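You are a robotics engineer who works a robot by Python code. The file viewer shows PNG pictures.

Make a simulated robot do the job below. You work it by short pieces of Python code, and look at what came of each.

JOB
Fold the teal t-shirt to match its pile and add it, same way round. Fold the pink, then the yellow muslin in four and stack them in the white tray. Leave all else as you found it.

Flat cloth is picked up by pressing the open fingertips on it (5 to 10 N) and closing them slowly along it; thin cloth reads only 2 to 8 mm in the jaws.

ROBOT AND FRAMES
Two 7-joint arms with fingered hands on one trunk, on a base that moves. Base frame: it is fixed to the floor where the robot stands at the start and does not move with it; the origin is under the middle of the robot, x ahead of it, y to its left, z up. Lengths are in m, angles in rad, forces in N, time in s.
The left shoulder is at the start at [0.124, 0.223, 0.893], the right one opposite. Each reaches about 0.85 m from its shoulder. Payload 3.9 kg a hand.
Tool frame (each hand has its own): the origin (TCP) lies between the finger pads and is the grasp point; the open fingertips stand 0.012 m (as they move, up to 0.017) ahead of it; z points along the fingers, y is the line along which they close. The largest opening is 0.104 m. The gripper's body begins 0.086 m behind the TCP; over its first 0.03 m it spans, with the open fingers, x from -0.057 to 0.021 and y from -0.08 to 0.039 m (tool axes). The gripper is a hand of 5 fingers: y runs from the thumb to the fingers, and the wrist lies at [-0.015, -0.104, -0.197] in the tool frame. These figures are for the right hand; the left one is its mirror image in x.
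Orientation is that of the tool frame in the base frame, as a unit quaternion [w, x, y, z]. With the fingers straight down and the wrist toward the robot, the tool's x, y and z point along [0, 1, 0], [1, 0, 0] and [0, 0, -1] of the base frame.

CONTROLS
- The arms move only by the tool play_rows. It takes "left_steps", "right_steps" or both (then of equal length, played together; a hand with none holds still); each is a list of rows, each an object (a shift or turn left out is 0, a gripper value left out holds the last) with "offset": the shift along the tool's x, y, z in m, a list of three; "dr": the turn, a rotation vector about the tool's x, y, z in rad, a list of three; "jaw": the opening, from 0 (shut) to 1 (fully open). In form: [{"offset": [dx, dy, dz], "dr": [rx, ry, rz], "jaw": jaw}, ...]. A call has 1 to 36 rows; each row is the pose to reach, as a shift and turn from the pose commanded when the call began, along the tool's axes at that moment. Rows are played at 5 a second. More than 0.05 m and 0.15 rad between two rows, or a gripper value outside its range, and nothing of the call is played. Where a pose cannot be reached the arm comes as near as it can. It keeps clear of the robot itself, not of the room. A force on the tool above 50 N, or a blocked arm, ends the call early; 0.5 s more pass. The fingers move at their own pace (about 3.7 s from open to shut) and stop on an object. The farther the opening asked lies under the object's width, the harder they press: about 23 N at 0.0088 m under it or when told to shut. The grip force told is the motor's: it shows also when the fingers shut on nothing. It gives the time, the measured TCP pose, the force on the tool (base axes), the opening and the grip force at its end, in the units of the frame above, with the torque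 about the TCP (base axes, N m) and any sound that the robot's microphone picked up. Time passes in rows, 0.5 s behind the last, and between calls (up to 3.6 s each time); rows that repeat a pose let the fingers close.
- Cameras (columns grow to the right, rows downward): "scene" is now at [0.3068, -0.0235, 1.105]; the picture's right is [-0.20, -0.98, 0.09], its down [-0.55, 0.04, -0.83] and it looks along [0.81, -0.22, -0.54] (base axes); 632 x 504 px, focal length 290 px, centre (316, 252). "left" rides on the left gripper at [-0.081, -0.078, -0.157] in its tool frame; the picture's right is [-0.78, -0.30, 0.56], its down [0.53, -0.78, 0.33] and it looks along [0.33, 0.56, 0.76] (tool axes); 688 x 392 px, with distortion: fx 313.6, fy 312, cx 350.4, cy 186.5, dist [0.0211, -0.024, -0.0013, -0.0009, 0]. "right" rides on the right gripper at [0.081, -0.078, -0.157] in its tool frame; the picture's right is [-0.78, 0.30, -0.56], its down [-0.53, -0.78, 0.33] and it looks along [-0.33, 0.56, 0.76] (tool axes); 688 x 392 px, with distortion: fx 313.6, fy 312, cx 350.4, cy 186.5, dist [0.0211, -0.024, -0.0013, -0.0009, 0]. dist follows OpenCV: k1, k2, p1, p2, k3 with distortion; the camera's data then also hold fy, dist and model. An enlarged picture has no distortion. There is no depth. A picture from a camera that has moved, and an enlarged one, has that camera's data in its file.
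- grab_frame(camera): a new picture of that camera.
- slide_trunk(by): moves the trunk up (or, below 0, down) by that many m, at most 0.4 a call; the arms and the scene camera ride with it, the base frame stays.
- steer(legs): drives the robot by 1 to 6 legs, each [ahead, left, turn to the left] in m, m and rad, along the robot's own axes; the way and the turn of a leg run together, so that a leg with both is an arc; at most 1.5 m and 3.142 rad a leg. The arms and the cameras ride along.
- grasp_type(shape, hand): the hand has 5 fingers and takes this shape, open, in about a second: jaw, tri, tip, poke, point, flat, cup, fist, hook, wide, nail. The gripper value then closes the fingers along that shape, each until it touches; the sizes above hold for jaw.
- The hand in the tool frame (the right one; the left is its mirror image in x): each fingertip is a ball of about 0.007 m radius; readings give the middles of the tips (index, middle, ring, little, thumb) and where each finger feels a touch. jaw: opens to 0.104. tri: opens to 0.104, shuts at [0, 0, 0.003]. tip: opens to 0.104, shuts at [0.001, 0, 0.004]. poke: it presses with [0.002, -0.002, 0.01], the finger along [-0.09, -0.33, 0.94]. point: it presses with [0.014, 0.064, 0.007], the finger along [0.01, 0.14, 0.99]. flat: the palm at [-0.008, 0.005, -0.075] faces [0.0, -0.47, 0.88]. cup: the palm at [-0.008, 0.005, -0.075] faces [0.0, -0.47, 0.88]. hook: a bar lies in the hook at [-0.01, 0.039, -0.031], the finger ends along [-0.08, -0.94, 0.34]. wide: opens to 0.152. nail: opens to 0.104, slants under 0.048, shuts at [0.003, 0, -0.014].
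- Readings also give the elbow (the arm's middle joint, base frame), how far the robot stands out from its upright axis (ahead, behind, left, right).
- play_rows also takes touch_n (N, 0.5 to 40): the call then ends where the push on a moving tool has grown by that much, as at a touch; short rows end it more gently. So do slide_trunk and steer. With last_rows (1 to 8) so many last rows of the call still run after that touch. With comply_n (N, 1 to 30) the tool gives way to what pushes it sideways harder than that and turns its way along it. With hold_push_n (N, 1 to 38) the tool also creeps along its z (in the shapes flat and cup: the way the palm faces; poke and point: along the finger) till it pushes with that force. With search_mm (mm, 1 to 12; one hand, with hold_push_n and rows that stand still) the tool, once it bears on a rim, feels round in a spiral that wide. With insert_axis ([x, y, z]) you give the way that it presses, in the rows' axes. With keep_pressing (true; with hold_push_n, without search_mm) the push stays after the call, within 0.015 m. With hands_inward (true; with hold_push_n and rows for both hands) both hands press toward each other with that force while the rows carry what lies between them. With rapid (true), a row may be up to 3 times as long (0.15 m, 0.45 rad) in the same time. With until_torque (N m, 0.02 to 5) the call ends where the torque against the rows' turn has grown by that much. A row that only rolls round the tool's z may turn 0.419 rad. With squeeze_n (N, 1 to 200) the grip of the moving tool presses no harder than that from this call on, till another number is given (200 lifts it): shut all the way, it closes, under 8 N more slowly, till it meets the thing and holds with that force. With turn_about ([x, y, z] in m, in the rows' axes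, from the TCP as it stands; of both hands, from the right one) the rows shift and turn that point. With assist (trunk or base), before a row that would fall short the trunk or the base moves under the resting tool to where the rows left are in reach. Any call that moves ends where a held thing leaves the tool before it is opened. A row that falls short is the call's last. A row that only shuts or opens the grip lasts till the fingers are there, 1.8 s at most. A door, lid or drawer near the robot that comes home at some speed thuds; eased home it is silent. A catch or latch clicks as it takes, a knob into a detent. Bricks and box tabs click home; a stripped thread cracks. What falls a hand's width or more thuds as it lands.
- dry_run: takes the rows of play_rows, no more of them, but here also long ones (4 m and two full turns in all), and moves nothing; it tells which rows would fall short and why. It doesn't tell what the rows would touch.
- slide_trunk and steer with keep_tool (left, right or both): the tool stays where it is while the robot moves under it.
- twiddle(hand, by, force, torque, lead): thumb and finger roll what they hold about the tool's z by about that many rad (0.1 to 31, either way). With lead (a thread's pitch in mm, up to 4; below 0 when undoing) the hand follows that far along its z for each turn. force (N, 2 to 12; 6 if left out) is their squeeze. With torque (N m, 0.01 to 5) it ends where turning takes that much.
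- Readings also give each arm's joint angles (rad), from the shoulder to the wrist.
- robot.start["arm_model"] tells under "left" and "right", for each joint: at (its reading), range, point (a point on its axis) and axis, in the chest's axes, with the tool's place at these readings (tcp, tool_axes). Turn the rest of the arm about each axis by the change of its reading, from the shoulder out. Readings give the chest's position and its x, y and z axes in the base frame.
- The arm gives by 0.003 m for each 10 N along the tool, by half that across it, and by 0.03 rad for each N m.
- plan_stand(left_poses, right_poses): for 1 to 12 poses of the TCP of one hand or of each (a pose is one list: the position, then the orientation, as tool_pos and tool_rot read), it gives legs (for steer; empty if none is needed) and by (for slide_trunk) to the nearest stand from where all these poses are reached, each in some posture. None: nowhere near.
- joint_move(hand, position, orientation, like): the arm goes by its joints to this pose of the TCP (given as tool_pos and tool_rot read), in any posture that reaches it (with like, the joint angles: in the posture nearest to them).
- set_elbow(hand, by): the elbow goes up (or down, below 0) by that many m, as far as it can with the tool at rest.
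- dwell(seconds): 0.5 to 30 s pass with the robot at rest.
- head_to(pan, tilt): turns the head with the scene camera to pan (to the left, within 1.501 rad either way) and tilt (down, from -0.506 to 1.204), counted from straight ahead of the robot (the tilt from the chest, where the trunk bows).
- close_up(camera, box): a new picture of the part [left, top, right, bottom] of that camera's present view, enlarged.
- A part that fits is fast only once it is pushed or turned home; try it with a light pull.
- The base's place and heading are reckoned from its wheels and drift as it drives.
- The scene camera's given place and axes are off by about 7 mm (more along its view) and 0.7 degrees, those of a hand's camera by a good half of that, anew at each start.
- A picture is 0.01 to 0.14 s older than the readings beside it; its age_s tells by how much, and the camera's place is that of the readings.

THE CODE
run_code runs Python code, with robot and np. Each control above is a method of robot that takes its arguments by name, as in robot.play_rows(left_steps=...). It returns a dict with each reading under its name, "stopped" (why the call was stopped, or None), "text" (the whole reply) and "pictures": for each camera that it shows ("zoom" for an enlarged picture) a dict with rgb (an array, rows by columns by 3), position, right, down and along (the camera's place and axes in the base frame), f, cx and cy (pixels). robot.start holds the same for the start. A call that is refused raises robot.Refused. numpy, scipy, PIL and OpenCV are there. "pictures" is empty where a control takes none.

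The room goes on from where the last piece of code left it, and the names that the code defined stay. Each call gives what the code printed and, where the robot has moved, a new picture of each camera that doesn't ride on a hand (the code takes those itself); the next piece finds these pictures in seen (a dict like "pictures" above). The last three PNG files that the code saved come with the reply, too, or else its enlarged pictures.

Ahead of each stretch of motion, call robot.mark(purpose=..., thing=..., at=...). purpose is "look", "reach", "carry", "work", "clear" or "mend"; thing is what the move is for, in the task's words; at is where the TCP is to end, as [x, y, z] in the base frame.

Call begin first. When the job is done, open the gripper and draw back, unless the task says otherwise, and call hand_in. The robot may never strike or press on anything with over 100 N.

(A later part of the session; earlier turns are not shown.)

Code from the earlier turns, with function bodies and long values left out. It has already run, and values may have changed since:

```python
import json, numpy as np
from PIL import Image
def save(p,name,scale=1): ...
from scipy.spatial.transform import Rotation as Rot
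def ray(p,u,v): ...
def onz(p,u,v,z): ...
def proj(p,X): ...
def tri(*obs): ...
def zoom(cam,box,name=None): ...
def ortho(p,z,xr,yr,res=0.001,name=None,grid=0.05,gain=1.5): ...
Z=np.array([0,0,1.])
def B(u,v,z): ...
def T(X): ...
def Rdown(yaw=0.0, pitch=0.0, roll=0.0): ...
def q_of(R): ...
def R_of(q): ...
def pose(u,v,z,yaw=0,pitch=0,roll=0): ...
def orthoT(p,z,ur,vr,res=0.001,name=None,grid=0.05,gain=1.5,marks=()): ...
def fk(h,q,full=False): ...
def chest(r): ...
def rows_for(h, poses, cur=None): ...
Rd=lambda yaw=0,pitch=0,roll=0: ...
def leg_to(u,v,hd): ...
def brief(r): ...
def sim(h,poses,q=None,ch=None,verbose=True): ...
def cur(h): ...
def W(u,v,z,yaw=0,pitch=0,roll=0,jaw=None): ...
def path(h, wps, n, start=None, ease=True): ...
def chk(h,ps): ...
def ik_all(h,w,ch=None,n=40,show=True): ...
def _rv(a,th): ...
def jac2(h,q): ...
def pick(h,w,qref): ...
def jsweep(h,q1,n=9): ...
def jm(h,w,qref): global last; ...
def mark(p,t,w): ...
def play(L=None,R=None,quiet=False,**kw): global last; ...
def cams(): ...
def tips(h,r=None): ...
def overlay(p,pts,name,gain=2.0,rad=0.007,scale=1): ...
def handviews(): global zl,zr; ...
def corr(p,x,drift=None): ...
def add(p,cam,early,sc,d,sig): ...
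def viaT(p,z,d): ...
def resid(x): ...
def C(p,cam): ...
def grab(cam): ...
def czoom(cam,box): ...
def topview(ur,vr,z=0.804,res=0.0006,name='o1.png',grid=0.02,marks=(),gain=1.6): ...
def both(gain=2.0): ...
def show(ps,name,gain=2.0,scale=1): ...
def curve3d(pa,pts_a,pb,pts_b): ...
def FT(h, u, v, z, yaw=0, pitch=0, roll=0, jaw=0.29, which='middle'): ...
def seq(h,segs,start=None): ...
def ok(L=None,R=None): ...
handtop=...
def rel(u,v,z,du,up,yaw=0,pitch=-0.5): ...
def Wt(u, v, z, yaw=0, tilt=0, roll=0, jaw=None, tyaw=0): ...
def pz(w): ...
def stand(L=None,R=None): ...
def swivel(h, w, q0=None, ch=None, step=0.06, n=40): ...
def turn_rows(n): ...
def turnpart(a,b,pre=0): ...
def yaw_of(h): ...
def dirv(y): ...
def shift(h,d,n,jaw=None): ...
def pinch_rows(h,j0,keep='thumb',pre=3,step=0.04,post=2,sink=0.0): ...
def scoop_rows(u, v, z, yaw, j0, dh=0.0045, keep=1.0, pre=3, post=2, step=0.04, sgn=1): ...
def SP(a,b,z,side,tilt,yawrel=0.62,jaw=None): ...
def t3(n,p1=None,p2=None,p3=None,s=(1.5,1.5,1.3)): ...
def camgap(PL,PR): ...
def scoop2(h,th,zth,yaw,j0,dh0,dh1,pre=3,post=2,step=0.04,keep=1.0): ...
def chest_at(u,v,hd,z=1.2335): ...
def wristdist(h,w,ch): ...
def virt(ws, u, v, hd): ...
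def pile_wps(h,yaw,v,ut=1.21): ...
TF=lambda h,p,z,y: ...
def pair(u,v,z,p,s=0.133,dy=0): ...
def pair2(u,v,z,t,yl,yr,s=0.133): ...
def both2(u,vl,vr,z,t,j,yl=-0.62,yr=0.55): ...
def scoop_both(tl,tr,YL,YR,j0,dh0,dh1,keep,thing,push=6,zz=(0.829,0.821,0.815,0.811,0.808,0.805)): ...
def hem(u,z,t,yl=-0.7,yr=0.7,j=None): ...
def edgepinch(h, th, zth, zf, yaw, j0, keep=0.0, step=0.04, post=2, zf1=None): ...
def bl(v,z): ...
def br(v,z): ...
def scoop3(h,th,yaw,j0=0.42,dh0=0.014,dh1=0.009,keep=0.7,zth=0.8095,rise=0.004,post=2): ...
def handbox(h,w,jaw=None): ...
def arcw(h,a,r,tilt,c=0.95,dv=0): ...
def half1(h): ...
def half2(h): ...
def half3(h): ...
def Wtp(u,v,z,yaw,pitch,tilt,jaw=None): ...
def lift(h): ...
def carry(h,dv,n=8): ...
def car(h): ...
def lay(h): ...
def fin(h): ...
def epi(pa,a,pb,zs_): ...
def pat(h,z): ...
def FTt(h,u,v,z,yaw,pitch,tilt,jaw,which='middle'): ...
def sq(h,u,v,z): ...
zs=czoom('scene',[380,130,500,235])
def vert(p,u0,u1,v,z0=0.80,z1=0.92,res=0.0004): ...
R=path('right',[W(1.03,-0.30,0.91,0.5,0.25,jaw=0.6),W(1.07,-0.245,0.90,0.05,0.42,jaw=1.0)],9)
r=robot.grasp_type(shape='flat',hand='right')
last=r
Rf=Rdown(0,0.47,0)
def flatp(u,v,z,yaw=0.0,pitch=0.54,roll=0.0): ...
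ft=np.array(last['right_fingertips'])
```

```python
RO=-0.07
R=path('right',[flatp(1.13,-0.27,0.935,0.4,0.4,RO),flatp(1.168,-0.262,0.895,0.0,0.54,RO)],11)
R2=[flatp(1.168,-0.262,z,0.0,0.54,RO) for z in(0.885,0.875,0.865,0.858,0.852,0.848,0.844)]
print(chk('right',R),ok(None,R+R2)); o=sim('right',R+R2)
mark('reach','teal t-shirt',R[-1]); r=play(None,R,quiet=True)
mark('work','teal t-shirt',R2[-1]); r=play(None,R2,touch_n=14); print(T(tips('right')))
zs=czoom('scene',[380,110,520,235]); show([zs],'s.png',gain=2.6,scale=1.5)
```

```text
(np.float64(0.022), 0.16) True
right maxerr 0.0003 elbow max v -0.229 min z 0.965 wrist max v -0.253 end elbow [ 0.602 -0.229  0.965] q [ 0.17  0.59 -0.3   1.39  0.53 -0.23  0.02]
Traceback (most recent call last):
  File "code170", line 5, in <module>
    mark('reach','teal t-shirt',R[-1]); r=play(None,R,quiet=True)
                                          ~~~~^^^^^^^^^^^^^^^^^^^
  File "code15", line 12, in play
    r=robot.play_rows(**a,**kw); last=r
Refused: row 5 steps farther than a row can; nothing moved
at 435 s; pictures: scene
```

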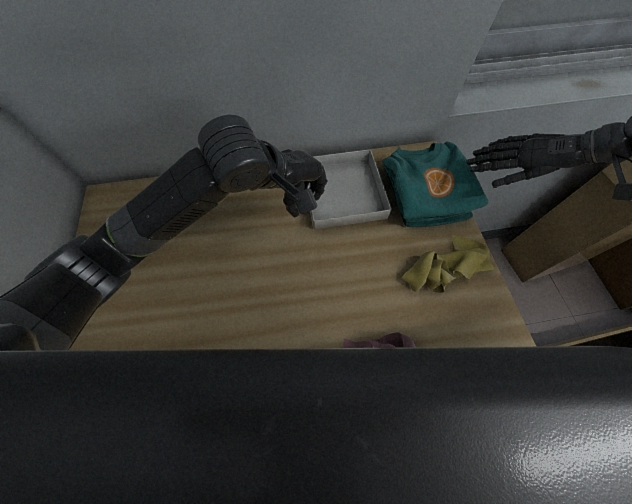

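```python
def autopath(h,wps,start=None,vmax=0.042,amax=0.135,nmin=2):
    for n in range(nmin,37):
        P=path(h,wps,n,start=start); p,Rm=cur(h) if start is None else start[:2]; m=a=0
        for q_,R2_,_ in P:
            m=max(m,np.linalg.norm(q_-p)); a=max(a,Rot.from_matrix(Rm.T@R2_).magnitude()); p,Rm=q_,R2_
        if m<=vmax and a<=amax: return P
    return P
def auto2(wl,wr,sl=None,sr=None,**k):
    n=max(len(autopath('left',wl,sl,**k)),len(autopath('right',wr,sr,**k)))
    return path('left',wl,n,start=sl),path('right',wr,n,start=sr)
R=autopath('right',[flatp(1.13,-0.27,0.935,0.4,0.4,RO),flatp(1.168,-0.262,0.895,0.0,0.54,RO)])
mark('reach','teal t-shirt',R[-1]); r=play(None,R,quiet=True)
mark('work','teal t-shirt',R2[-1]); r=play(None,R2,touch_n=14); print(T(tips('right')))
zs=czoom('scene',[380,110,520,235]); show([zs],'s.png',gain=2.6,scale=1.5)
```

```text
t=441.2 stopped=None
 left uvz=[0.9884 0.1203 0.9501] gap=0.0392 grip=0.1 F=[-0.2  0.4  0.1] elbow=[0.876 0.478 1.011]
 right uvz=[ 1.0899 -0.2513  0.7931] gap=0.0000 grip=0.0 F=[-0.4  0.1  8.9] elbow=[ 0.602 -0.227  0.965]
 base uv=[0.6009 0.1767] hd=-0.185 out=[0.65, 0.34, 0.42, 0.47] chest=[0.5722 0.1825 1.2352]
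  right joints allow a turn about the tool's z of: [0.698, -0.175]
  stops so far: 1
[[ 1.1604 -0.2382  0.8626]
 [ 1.1709 -0.2614  0.8639]
 [ 1.1594 -0.2829  0.866 ]
 [ 1.1336 -0.3037  0.8662]
 [ 1.117  -0.2085  0.8603]]
at 441 s; pictures: scene, s.png
```

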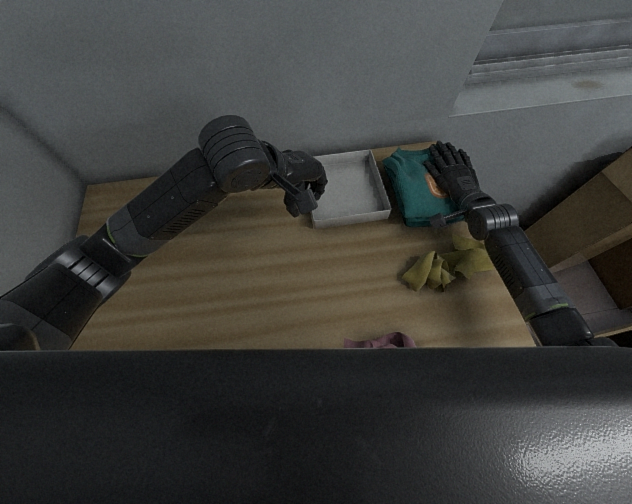

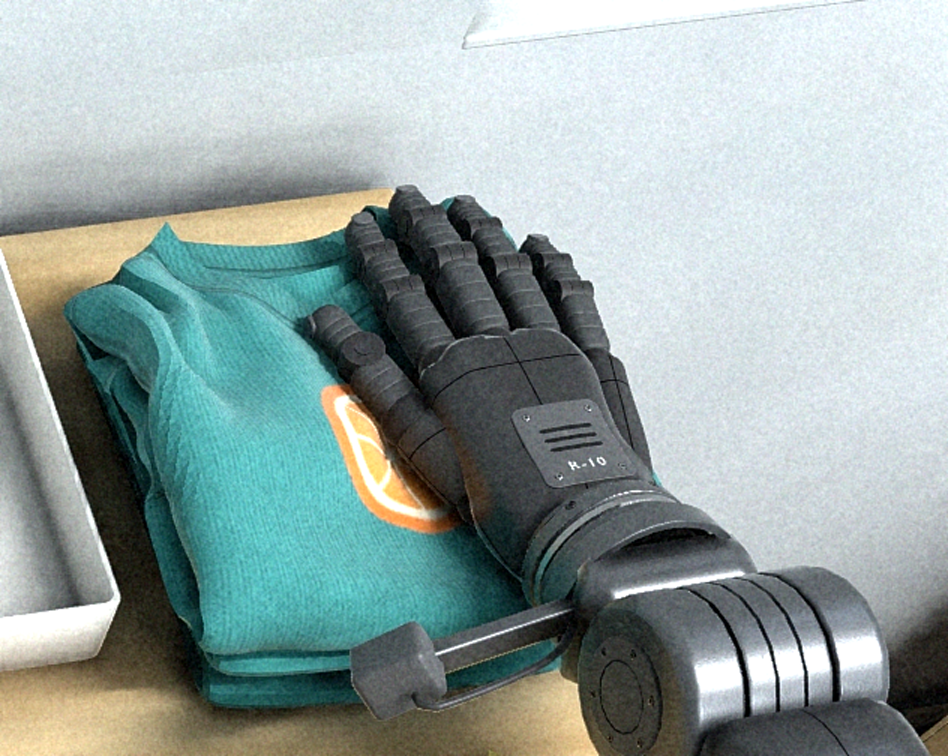

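```python
R=autopath('right',[flatp(1.168,-0.262,0.895,0.0,0.54,RO),flatp(1.166,-0.20,0.91,0.0,0.54,RO),flatp(1.163,-0.146,0.897,0.0,0.54,RO)],vmax=0.035)
R2=[flatp(1.163,-0.146,z,0.0,0.54,RO) for z in(0.885,0.875,0.865,0.858,0.852,0.848,0.845,0.845,0.845)]
print(ok(None,R+R2)); o=sim('right',R+R2)
mark('work','teal t-shirt',R2[-1]); r=play(None,R,quiet=True); r=play(None,R2,touch_n=14); print(T(tips('right')))
zs=czoom('scene',[360,110,520,235]); show([zs],'z.png',gain=2.6,scale=1.5)
R=autopath('right',[flatp(1.163,-0.146,0.90,0.0,0.54,RO),flatp(1.08,-0.20,0.95,0.0,0.4,RO),flatp(0.99,-0.25,0.99,0.0,0.2,0)],vmax=0.04)
print(ok(None,R)); mark('clear','teal t-shirt',R[-1]); r=play(None,R)
zs=czoom('scene',[380,130,500,235]); show([zs],'s.png',gain=2.6,scale=1.5)
zl=czoom('left',[325,0,525,100]); im=vert(zl,0.94,1.21,-0.115,0.80,0.92,0.0003); Image.fromarray(im).save('o1.png')
```

```text
True
right maxerr 0.0003 elbow max v -0.131 min z 0.920 wrist max v -0.137 end elbow [ 0.591 -0.131  0.92 ] q [ 0.06  0.27 -0.18  1.58  0.13 -0.4   0.09]
t=448.0 stopped=None
 left uvz=[0.9885 0.1207 0.95  ] gap=0.0392 grip=0.1 F=[-0.1  0.1  0.3] elbow=[0.876 0.478 1.011]
 right uvz=[ 1.084  -0.1345  0.7932] gap=0.0000 grip=0.0 F=[-0.9  0.8  7.4] elbow=[ 0.59  -0.129  0.919]
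 base uv=[0.6009 0.1767] hd=-0.185 out=[0.62, 0.34, 0.42, 0.37] chest=[0.5724 0.1829 1.2351]
  left_mean force: [-0.1, 0.27, 0.24]
  right_mean force: [-0.38, 1.12, 7.74]
  right joints allow a turn about the tool's z of: [0.349, -0.698]
  stops so far: 1
[[ 1.155  -0.122   0.8637]
 [ 1.1652 -0.1446  0.8637]
 [ 1.1537 -0.166   0.8659]
 [ 1.1279 -0.1869  0.8662]
 [ 1.1103 -0.09    0.8601]]
True
t=451.5 stopped=None
 left uvz=[0.9886 0.1196 0.95  ] gap=0.0392 grip=0.0 F=[-0.1  0.2  0.2] elbow=[0.876 0.478 1.011]
 right uvz=[ 0.8939 -0.2398  0.9596] gap=0.0000 grip=0.0 F=[-0.1  0.1 -0.1] elbow=[ 0.467 -0.279  1.032]
 base uv=[0.6009 0.1767] hd=-0.185 out=[0.47, 0.34, 0.42, 0.55] chest=[0.5725 0.1812 1.2351]
  right joints allow a turn about the tool's z of: [1.745, -3.665]
  stops so far: 1
at 452 s; pictures: scene, z.png, s.png, o1.png
```

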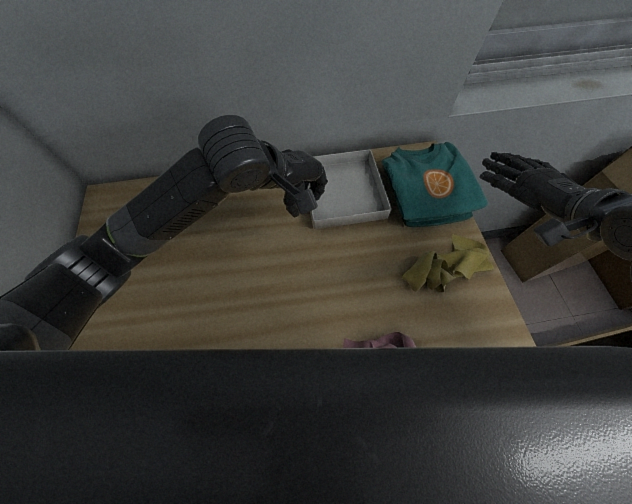

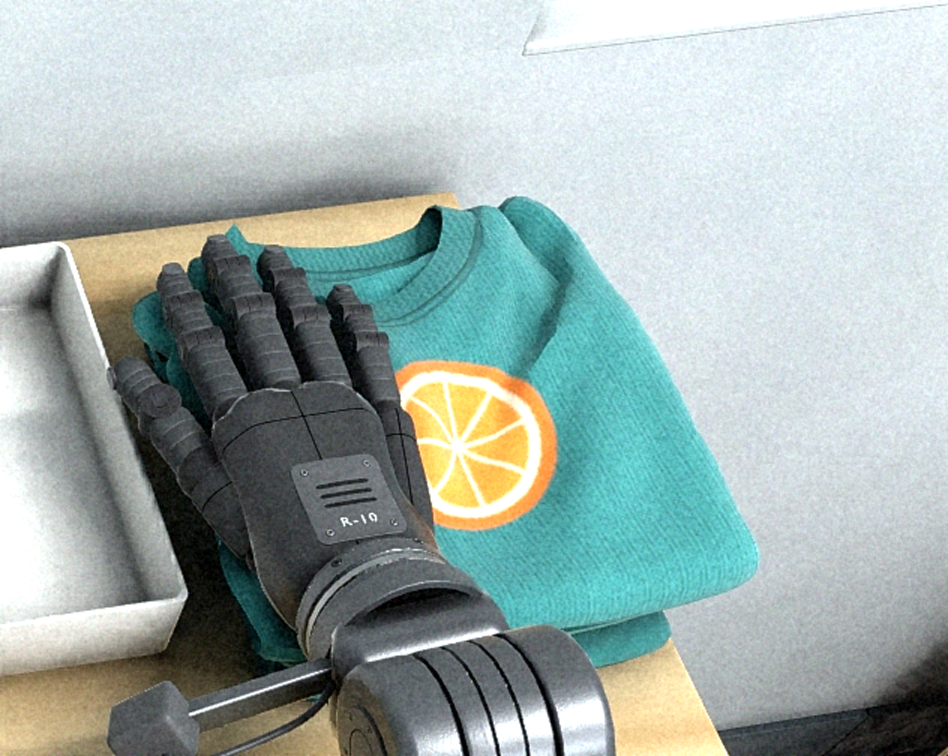

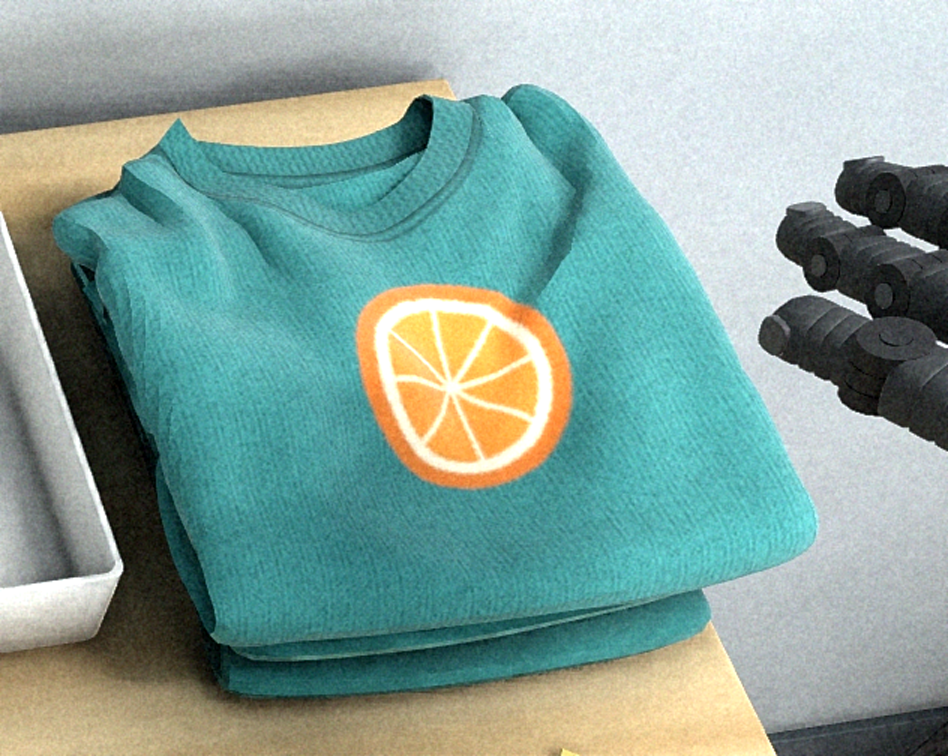

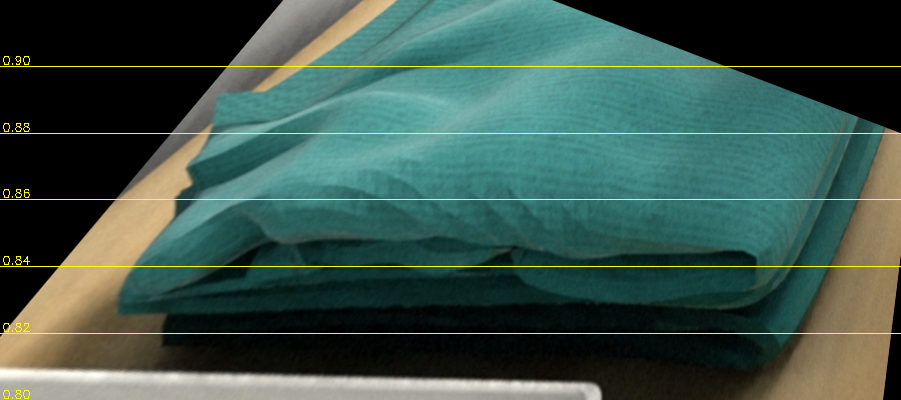

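```python
zz=topview((0.90,1.24),(-0.36,-0.04),z=0.858,res=0.0005,gain=2.2,name='z.png')
robot.mark(purpose='reach',thing='pink muslin',at=[float(a) for a in B(0.70,0.0,0.90)])
r=robot.grasp_type(shape='jaw',hand='right'); last=r
r=robot.steer(legs=[leg_to(0.33,0.19,0.0)]); last=r; brief(r)
zz=topview((0.55,1.0),(-0.32,0.22),z=0.81,res=0.0006,gain=2.0)
both(2.2)
```

```text
t=455.1 stopped=None
 left uvz=[0.7266 0.2022 0.95  ] gap=0.0392 grip=0.2 F=[-0.3  0.   0.3] elbow=[0.553 0.535 1.011]
 right uvz=[ 0.6971 -0.168   0.9591] gap=0.1038 grip=0.0 F=[ 0.2 -0.5  0. ] elbow=[ 0.285 -0.284  1.034]
 base uv=[0.333  0.1911] hd=-0.003 out=[0.46, 0.34, 0.42, 0.55] chest=[0.3061 0.1886 1.2351]
  stops so far: 1
at 455 s; pictures: scene, z.png, o1.png, b.png
```

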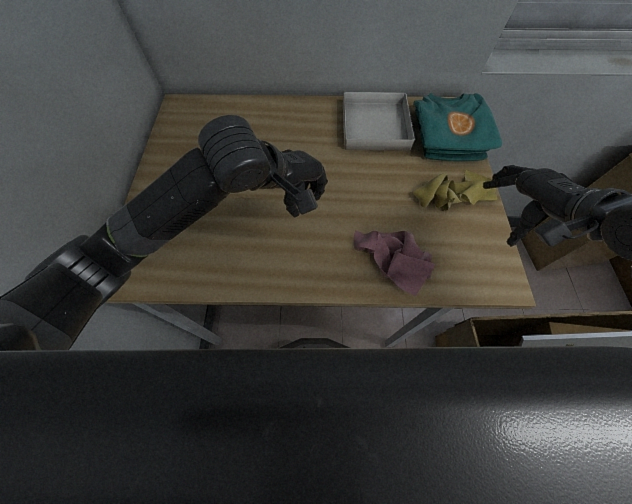

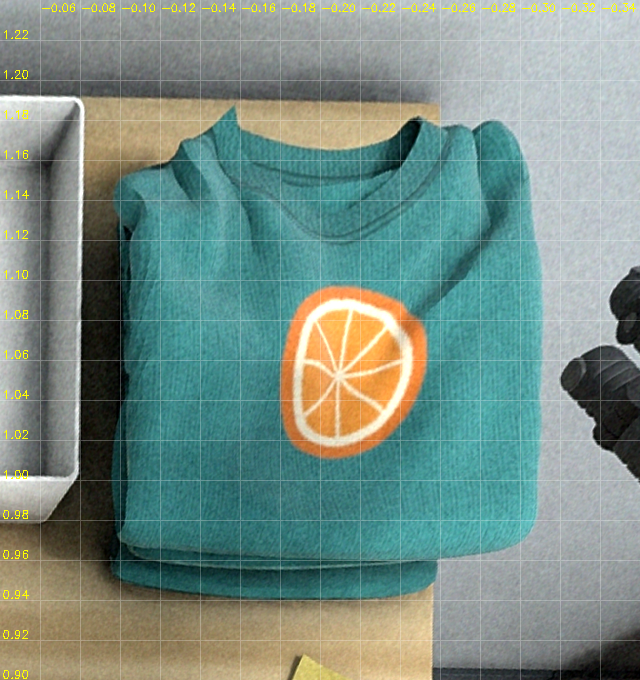

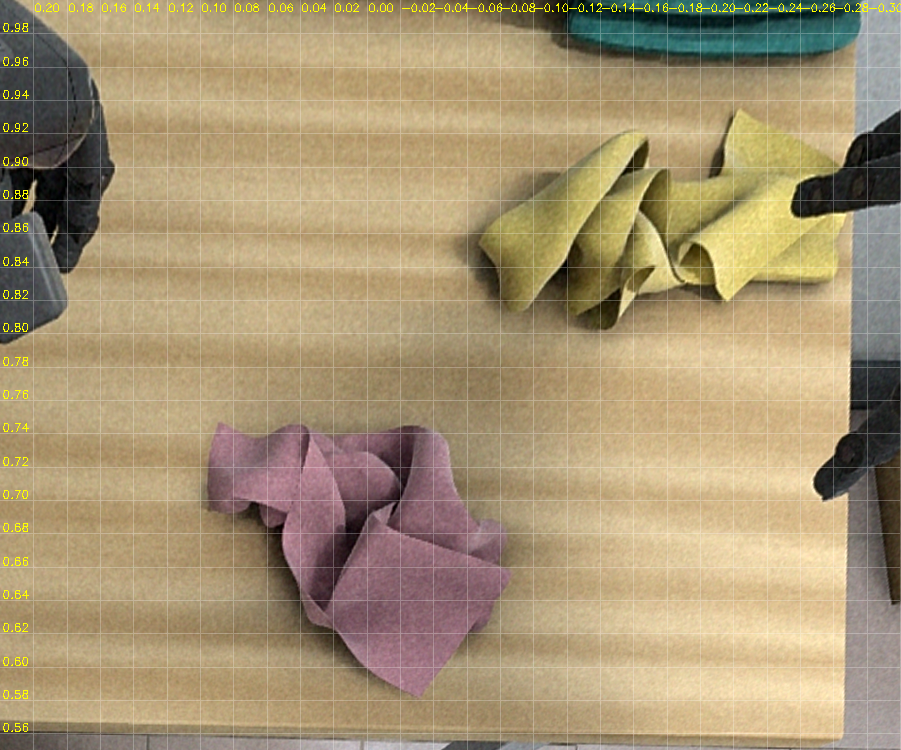

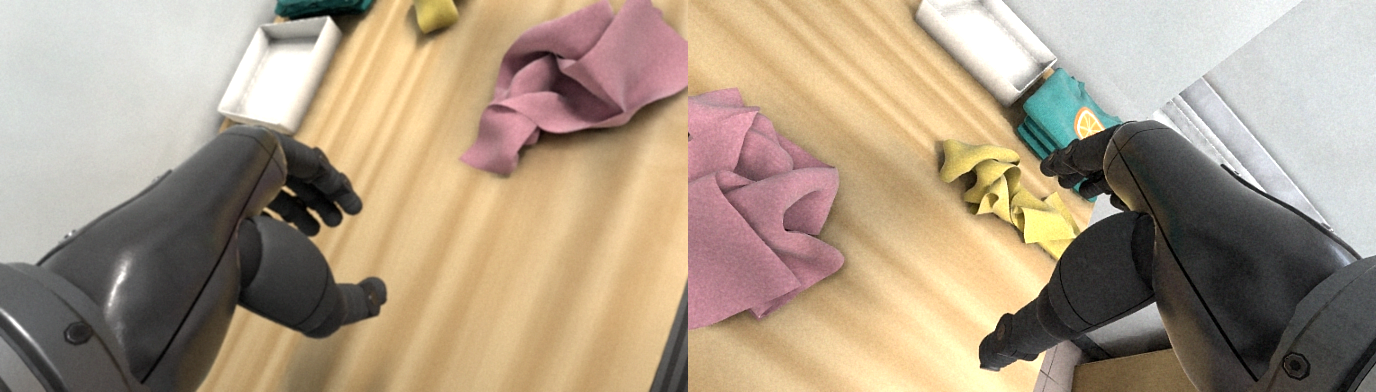

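```python
zs=czoom('scene',[345,220,445,300]); show([zs],'s.png',gain=2.2,scale=1.6)
zl=czoom('left',[440,0,688,190]); zr=czoom('right',[0,80,200,340]); show([zl],'z.png',gain=2.2,scale=1.5); show([zr],'b.png',gain=2.2,scale=1.5)
```

```text
at 455 s; pictures: s.png, z.png, b.png
```

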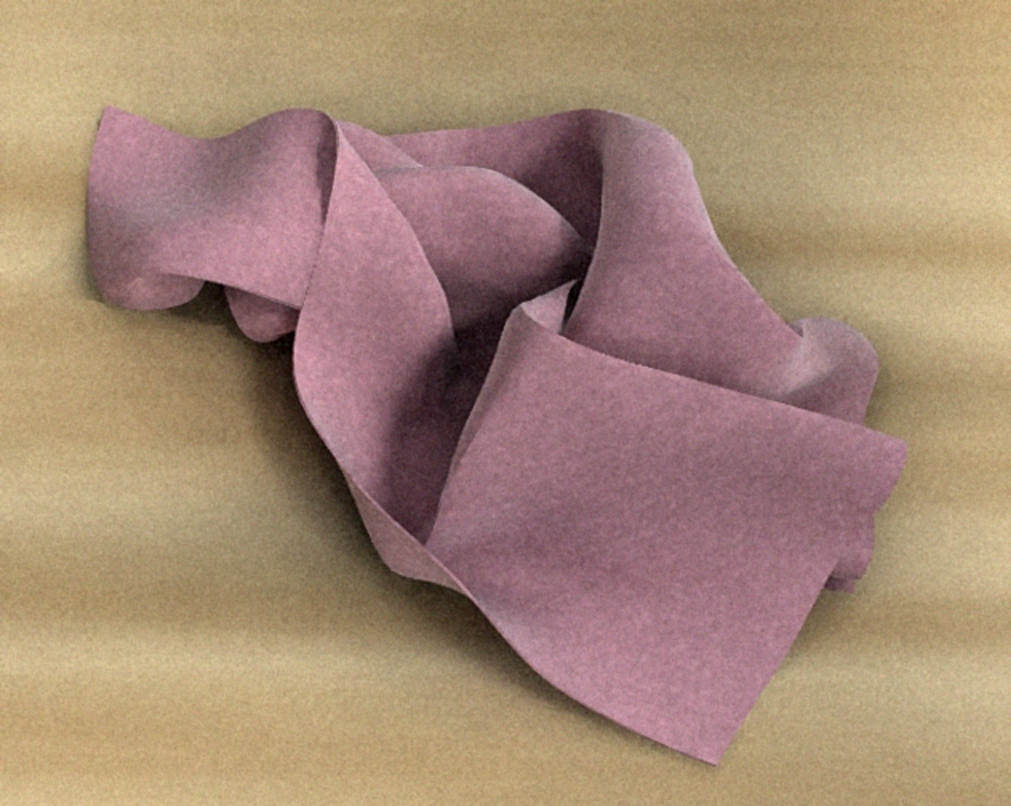

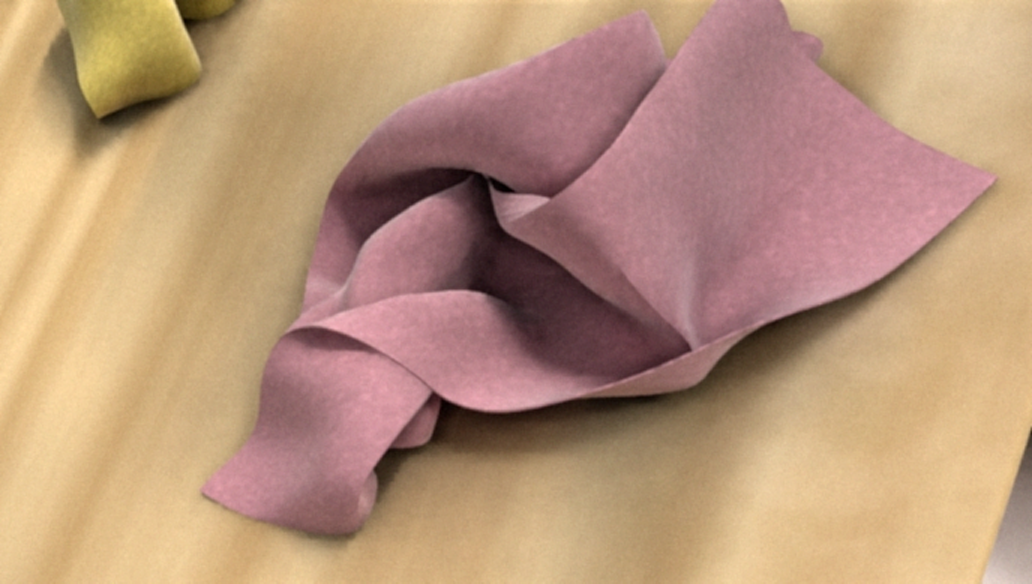

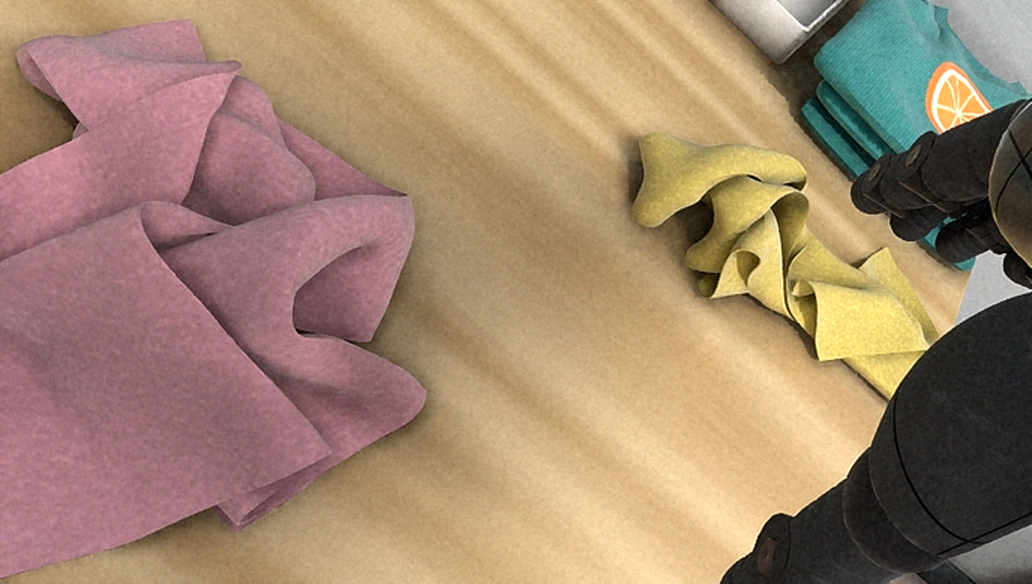

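```python
def t3(n,s=None,l=None,r=None,ks=1.6,kl=1.5,kr=1.5):
    o=[]
    if s: o.append((zs,s[0]/ks,s[1]/ks))
    if l: o.append((zl,l[0]/kl,l[1]/kl))
    if r: o.append((zr,r[0]/kr,r[1]/kr))
    X,e=tri(*o); print(n,T(X),e); return T(X)
t3('A',(717,765),(996,178)); t3('B',(105,105),(203,492),(190,19)); t3('turn',(335,122),(298,327),(238,65)); t3('B hump',(160,273),(372,470)); t3('notch',(300,305),(435,392),(90,128)); t3('edge mid',(428,546),(692,349))
t3('right pt',(905,447),None,(330,455)); t3('low right',(852,590),None,(238,528))
```

```text
A [ 0.5849 -0.0362  0.7976] [0.0002, 0.0002]
B [0.7508 0.0875 0.8007] [0.001, 0.0005, 0.0005]
turn [0.7258 0.0412 0.8368] [0.0003, 0.0007, 0.0004]
B hump [0.6915 0.0824 0.8303] [0.0006, 0.0006]
notch [0.6862 0.0501 0.8205] [0.0011, 0.0005, 0.0007]
edge mid [0.6321 0.0249 0.8102] [0.0003, 0.0003]
right pt [ 0.6462 -0.0786  0.8282] [0.0015, 0.0015]
low right [ 0.6232 -0.0725  0.801 ] [0.0014, 0.0014]
at 455 s; pictures: none, as the robot has not moved
```

```python
def pinch3(h,th,yaw,j0,keep,zth=0.8097,zf=0.8097,zf1=None,rise=0.003,post=2):
    E=edgepinch(h,th,zth,zf,yaw,j0,keep=keep,post=post,zf1=zf1)
    return [(p+Z*rise*np.clip((0.14-j)/0.10,0,1),R_,j) for p,R_,j in E]
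E=pinch3('left',(0.712,0.080),-0.3,0.36,keep=0.25,zth=0.8105,zf=0.8093)
A_=autopath('left',[(E[0][0]+Z*0.045,E[0][1],0.36),(E[0][0]+Z*0.028,E[0][1],0.36)],vmax=0.035)
print(len(A_),ok(A_+[(E[0][0]+Z*0.01,E[0][1],0.36)]+E)); o=sim('left',A_+E); pr=cur('right'); print(camgap(A_,[(pr[0],pr[1],0)]*len(A_)).min(1))
```

```text
8 True
left maxerr 0.0003 elbow max v 0.515 min z 0.964 wrist max v 0.263 end elbow [0.529 0.398 0.964] q [ 0.58  0.01 -1.17  1.59  0.04 -1.41  0.92]
[0.157 0.261]
at 455 s; pictures: scene
```

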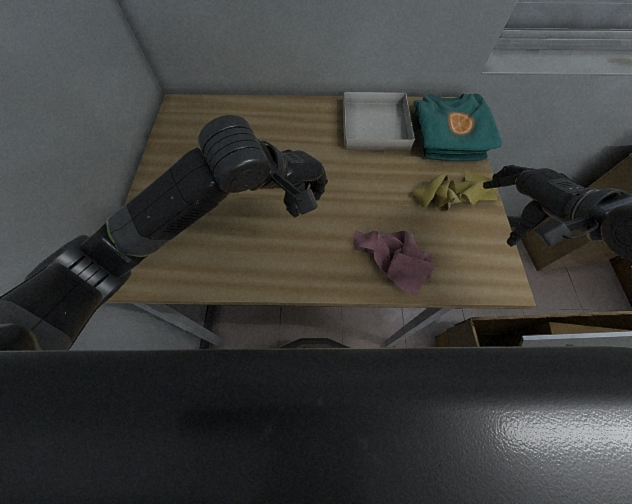

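```python
mark('reach','pink muslin',E[0]); r=play(A_,None); print(T(tips('left')))
im=handtop('left',z=0.804,name='o1.png'); both(2.2)
```

```text
t=457.8 stopped=None
 left uvz=[0.7382 0.0712 0.841 ] gap=0.0372 grip=0.2 F=[-0.5  0.1  0.4] elbow=[0.539 0.395 0.97 ]
 right uvz=[ 0.697  -0.168   0.9592] gap=0.1038 grip=0.0 F=[-0.3 -0.3  0.2] elbow=[ 0.285 -0.284  1.034]
 base uv=[0.3331 0.1911] hd=-0.003 out=[0.47, 0.34, 0.28, 0.55] chest=[0.306  0.1876 1.2352]
  left joints allow a turn about the tool's z of: [2.443, -0.524]
  stops so far: 1
[[0.7599 0.0583 0.8364]
 [0.7664 0.0731 0.8372]
 [0.7714 0.0894 0.841 ]
 [0.7778 0.1032 0.8527]
 [0.7134 0.0794 0.8378]]
at 458 s; pictures: scene, o1.png, b.png
```

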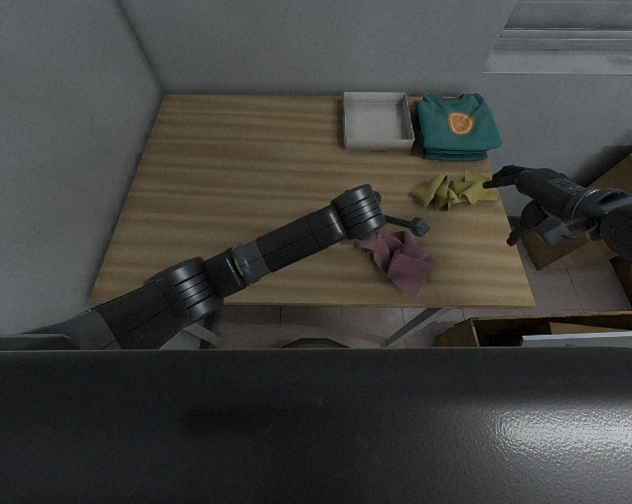

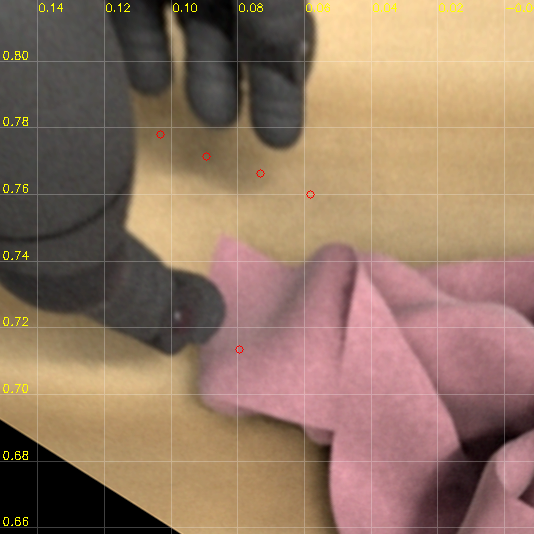

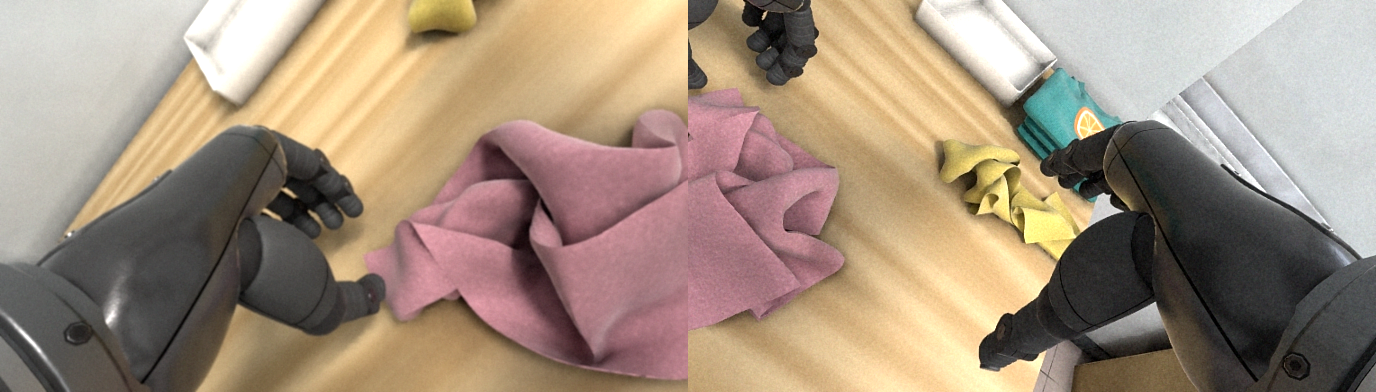

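```python
E=pinch3('left',(0.715,0.079),-0.3,0.33,keep=0.15,zth=0.8103,zf=0.8095)
L=[(E[0][0]+Z*0.014,E[0][1],0.33),(E[0][0]+Z*0.004,E[0][1],0.33)]+E
L+=[(L[-1][0]+Z*dz+B(0,dv,0),L[-1][1],0) for dz,dv in((0.01,0.002),(0.025,0.008),(0.04,0.016))]
mark('work','pink muslin',L[-1]); r=play(L,None,squeeze_n=10); print(T(tips('left')))
both(2.2); zl=czoom('left',[300,170,560,360]); zr=czoom('right',[0,20,170,200]); show([zl,zr],'z.png',gain=2.2)
```

```text
t=460.3 stopped=stopped in row 12 (left hand): the held thing left the tool; the commanded pose is now the measured one
 left uvz=[0.7287 0.0756 0.8163] gap=0.0094 grip=0.1 F=[-0.2  0.   0.2] elbow=[0.528 0.402 0.962]
 right uvz=[ 0.6971 -0.1679  0.9592] gap=0.1038 grip=0.0 F=[-0.2  0.   0.1] elbow=[ 0.285 -0.284  1.034]
 base uv=[0.3331 0.1911] hd=-0.003 out=[0.45, 0.34, 0.28, 0.55] chest=[0.306  0.1877 1.2352]
  left joints allow a turn about the tool's z of: [2.618, -0.524]
  stops so far: 1
  stopped in row 12 (left hand): the held thing left the tool; the commanded pose is now the measured one
[[0.7362 0.0679 0.8125]
 [0.7434 0.0831 0.8121]
 [0.7451 0.1001 0.8163]
 [0.7515 0.1137 0.8282]
 [0.7193 0.0784 0.814 ]]
at 460 s; pictures: scene, b.png, z.png
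```

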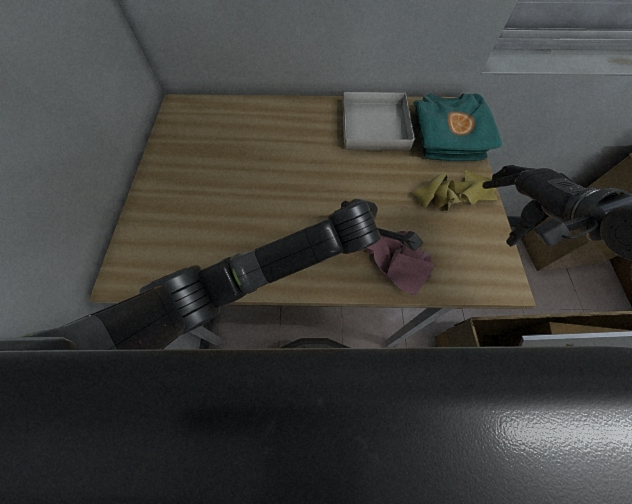

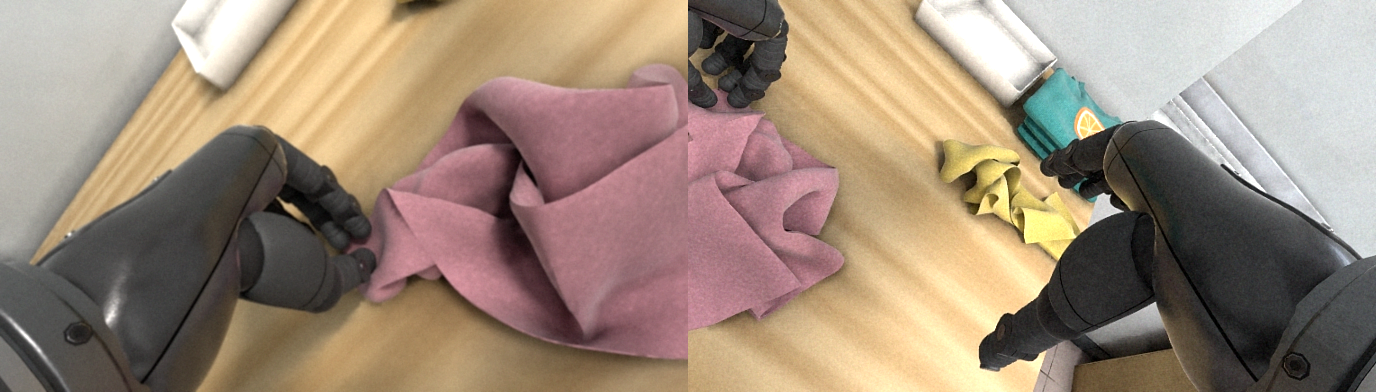

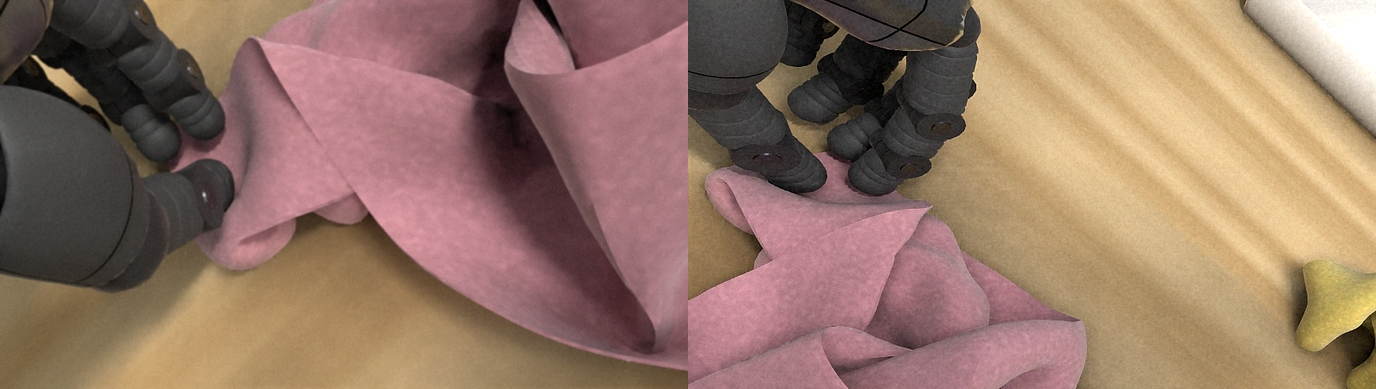

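```python
p,R0=cur('left')
def fp(z,j=0.33): return FT('left',0.712,0.079,z,yaw=-0.3,pitch=0.0,jaw=j,which='thumb')
L=[(p+Z*0.004,R0,0.15),fp(0.818,0.33),fp(0.818,0.33)]
mark('mend','pink muslin',fp(0.81)); r=play(L,None,quiet=True)
r=play([fp(z) for z in(0.814,0.811,0.808,0.805,0.802)],None,touch_n=4); print(T(tips('left'))); print([l for l in r['text'].split('\n') if 'touch' in l])
zl=czoom('left',[300,170,560,360]); zr=czoom('right',[0,20,170,200]); show([zl,zr],'z.png',gain=2.2)
```

```text
t=462.9 stopped=stopped in row 4 (left hand): the force on the tool changed by as much as was asked; the commanded pose now lies on the row's line, as far along as the tool got
 left uvz=[0.736  0.0709 0.8133] gap=0.0326 grip=0.1 F=[-0.2  0.1  0.6] elbow=[0.53  0.396 0.964]
 right uvz=[ 0.6972 -0.168   0.9591] gap=0.1038 grip=0.1 F=[-0.1 -0.1  0.1] elbow=[ 0.285 -0.284  1.034]
 base uv=[0.3331 0.1911] hd=-0.003 out=[0.46, 0.34, 0.28, 0.55] chest=[0.3061 0.1877 1.2352]
  left joints allow a turn about the tool's z of: [2.443, -0.524]
  stops so far: 1
  stopped in row 4 (left hand): the force on the tool changed by as much as was asked; the commanded pose now lies on the row's line, as far along as the tool got
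[[0.7574 0.0584 0.8092]
 [0.7621 0.0751 0.8097]
 [0.7683 0.0897 0.8117]
 [0.7737 0.1026 0.8261]
 [0.7125 0.078  0.81  ]]
[]
at 463 s; pictures: scene, z.png
```

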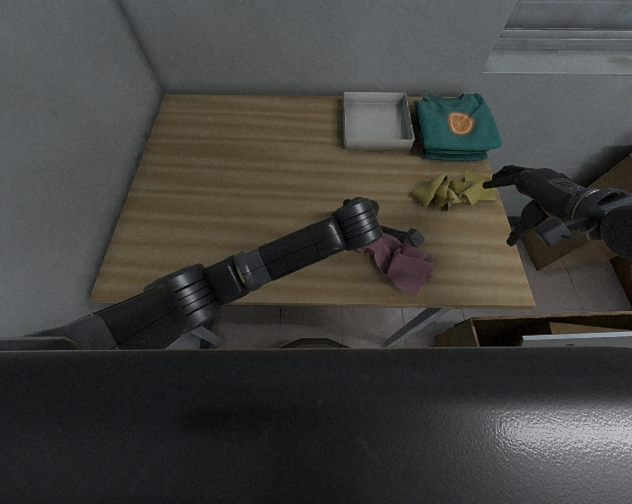

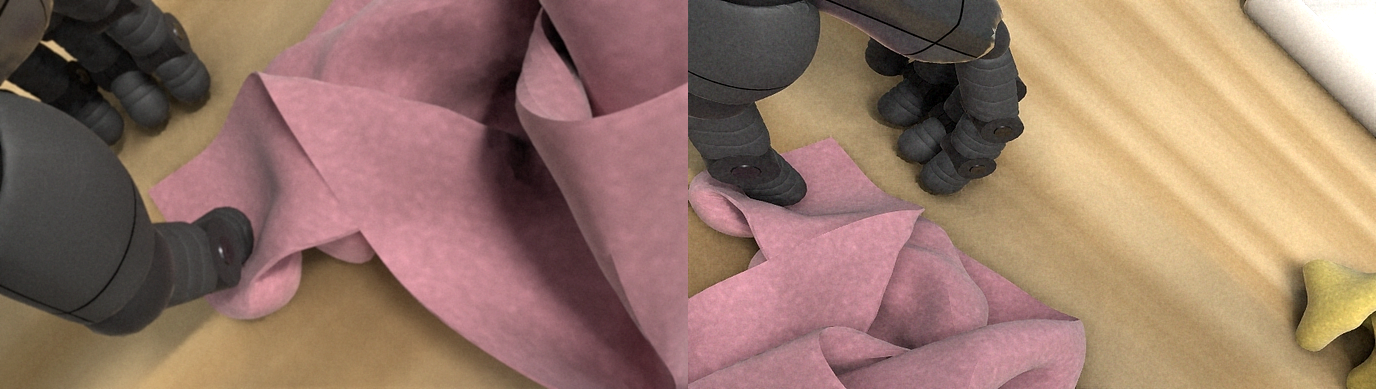

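```python
def fp(u,v,z,j=0.33,pi=0.0): return FT('left',u,v,z,yaw=-0.3,pitch=pi,jaw=j,which='thumb')
L=[fp(0.712+0.007*k,0.079+0.004*k,0.8092,pi=0.05) for k in range(1,5)]+[fp(0.740,0.095,0.816,0.36,0.03),fp(0.727,0.093,0.822,0.40,0.0),fp(0.725,0.092,0.816,0.40)]
mark('work','pink muslin',L[-1]); r=play(L,None)
im=handtop('left',z=0.804,name='o1.png')
zl=czoom('left',[300,170,560,360]); zr=czoom('right',[0,20,170,200]); show([zl,zr],'z.png',gain=2.2)
```

```text
t=464.6 stopped=None
 left uvz=[0.7522 0.0835 0.8185] gap=0.0418 grip=0.1 F=[-0.1  0.2  0.3] elbow=[0.536 0.405 0.968]
 right uvz=[ 0.6971 -0.1678  0.9591] gap=0.1038 grip=0.2 F=[-0.2 -0.3 -0.3] elbow=[ 0.285 -0.284  1.034]
 base uv=[0.3331 0.1911] hd=-0.003 out=[0.48, 0.34, 0.28, 0.55] chest=[0.3061 0.1878 1.2352]
  left joints allow a turn about the tool's z of: [2.269, -0.524]
  stops so far: 1
at 465 s; pictures: scene, o1.png, z.png
```

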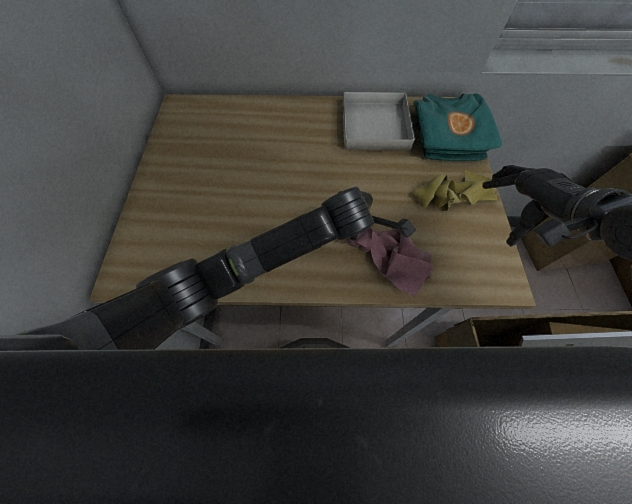

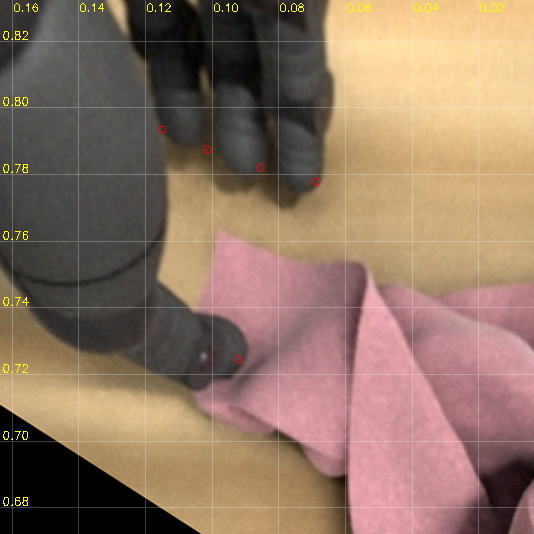

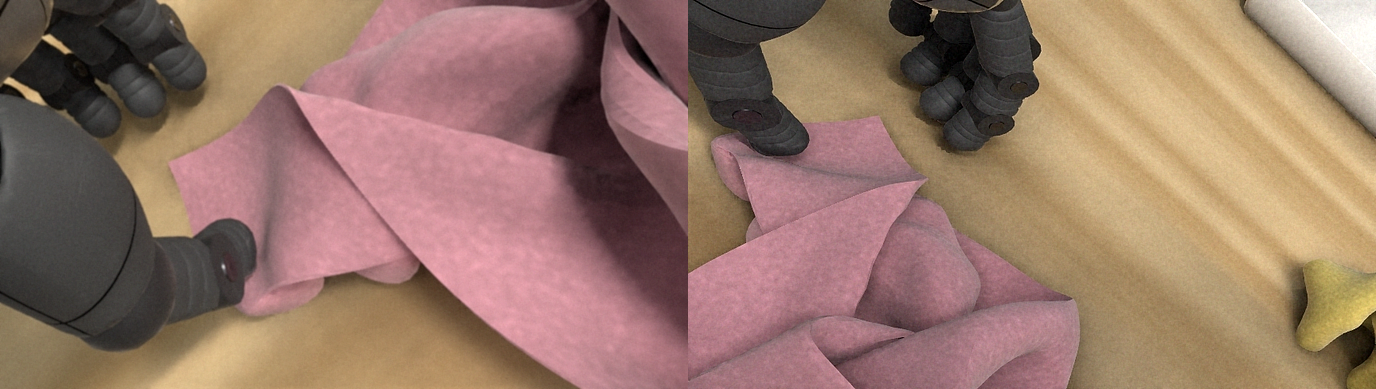

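```python
r=play([fp(0.722,0.089,z,0.40) for z in(0.813,0.810,0.807,0.804)],None,touch_n=3.5,quiet=True); a=T(tips('left'))[4]; print(a)
E=edgepinch('left',a[:2],a[2],a[2]-0.0005,-0.3,0.40,keep=0.1,post=3); E=[E[0]]*2+E
mark('work','pink muslin',E[-1]); r=play(E,None,hold_push_n=5); print(T(tips('left')))
p,R0=cur('left'); L=[(p+Z*dz+B(0,dv,0),R0,0) for dz,dv in((0.005,0.0),(0.014,0.002),(0.028,0.008),(0.042,0.016))]
r=play(L,None); print(T(tips('left')))
both(2.2); zl=czoom('left',[300,170,560,360]); zr=czoom('right',[0,0,170,180]); show([zl,zr],'z.png',gain=2.2)
```

```text
[0.7216 0.0886 0.8097]
t=469.7 stopped=None
 left uvz=[0.7364 0.0849 0.8112] gap=0.0096 grip=9.8 F=[2.2 1.1 6.4] elbow=[0.523 0.411 0.959]
 right uvz=[ 0.6969 -0.1677  0.9593] gap=0.1038 grip=0.2 F=[-0.3 -0.3  0. ] elbow=[ 0.285 -0.284  1.034]
 base uv=[0.3331 0.1911] hd=-0.003 out=[0.46, 0.34, 0.29, 0.55] chest=[0.3058 0.1882 1.2353]
  left_mean force: [1.88, 0.21, 5.49]
  left_touch: [[-0.0106, 0.0085, 0.0111], None, None, None, None]
  right_mean force: [-0.39, -0.14, -0.08]
  left joints allow a turn about the tool's z of: [2.618, -0.524]
  stops so far: 1
[[0.7431 0.0762 0.8085]
 [0.7482 0.0923 0.8088]
 [0.7513 0.1099 0.8096]
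 [0.7575 0.1229 0.8238]
 [0.7321 0.0846 0.8109]]
t=471.1 stopped=None
 left uvz=[0.735  0.1008 0.8503] gap=0.0068 grip=9.8 F=[-0.   0.1 -0.1] elbow=[0.531 0.421 0.964]
 right uvz=[ 0.6971 -0.1679  0.9593] gap=0.1038 grip=0.1 F=[-0.4 -0.4 -0.1] elbow=[ 0.285 -0.284  1.034]
 base uv=[0.3331 0.1911] hd=-0.003 out=[0.45, 0.34, 0.3, 0.55] chest=[0.306  0.1878 1.2352]
  left joints allow a turn about the tool's z of: [2.967, -0.698]
  stops so far: 1
[[0.7417 0.0921 0.8475]
 [0.7464 0.1098 0.8481]
 [0.7481 0.126  0.8499]
 [0.7534 0.1401 0.862 ]
 [0.7306 0.1006 0.85  ]]
at 471 s; pictures: scene, b.png, z.png
```

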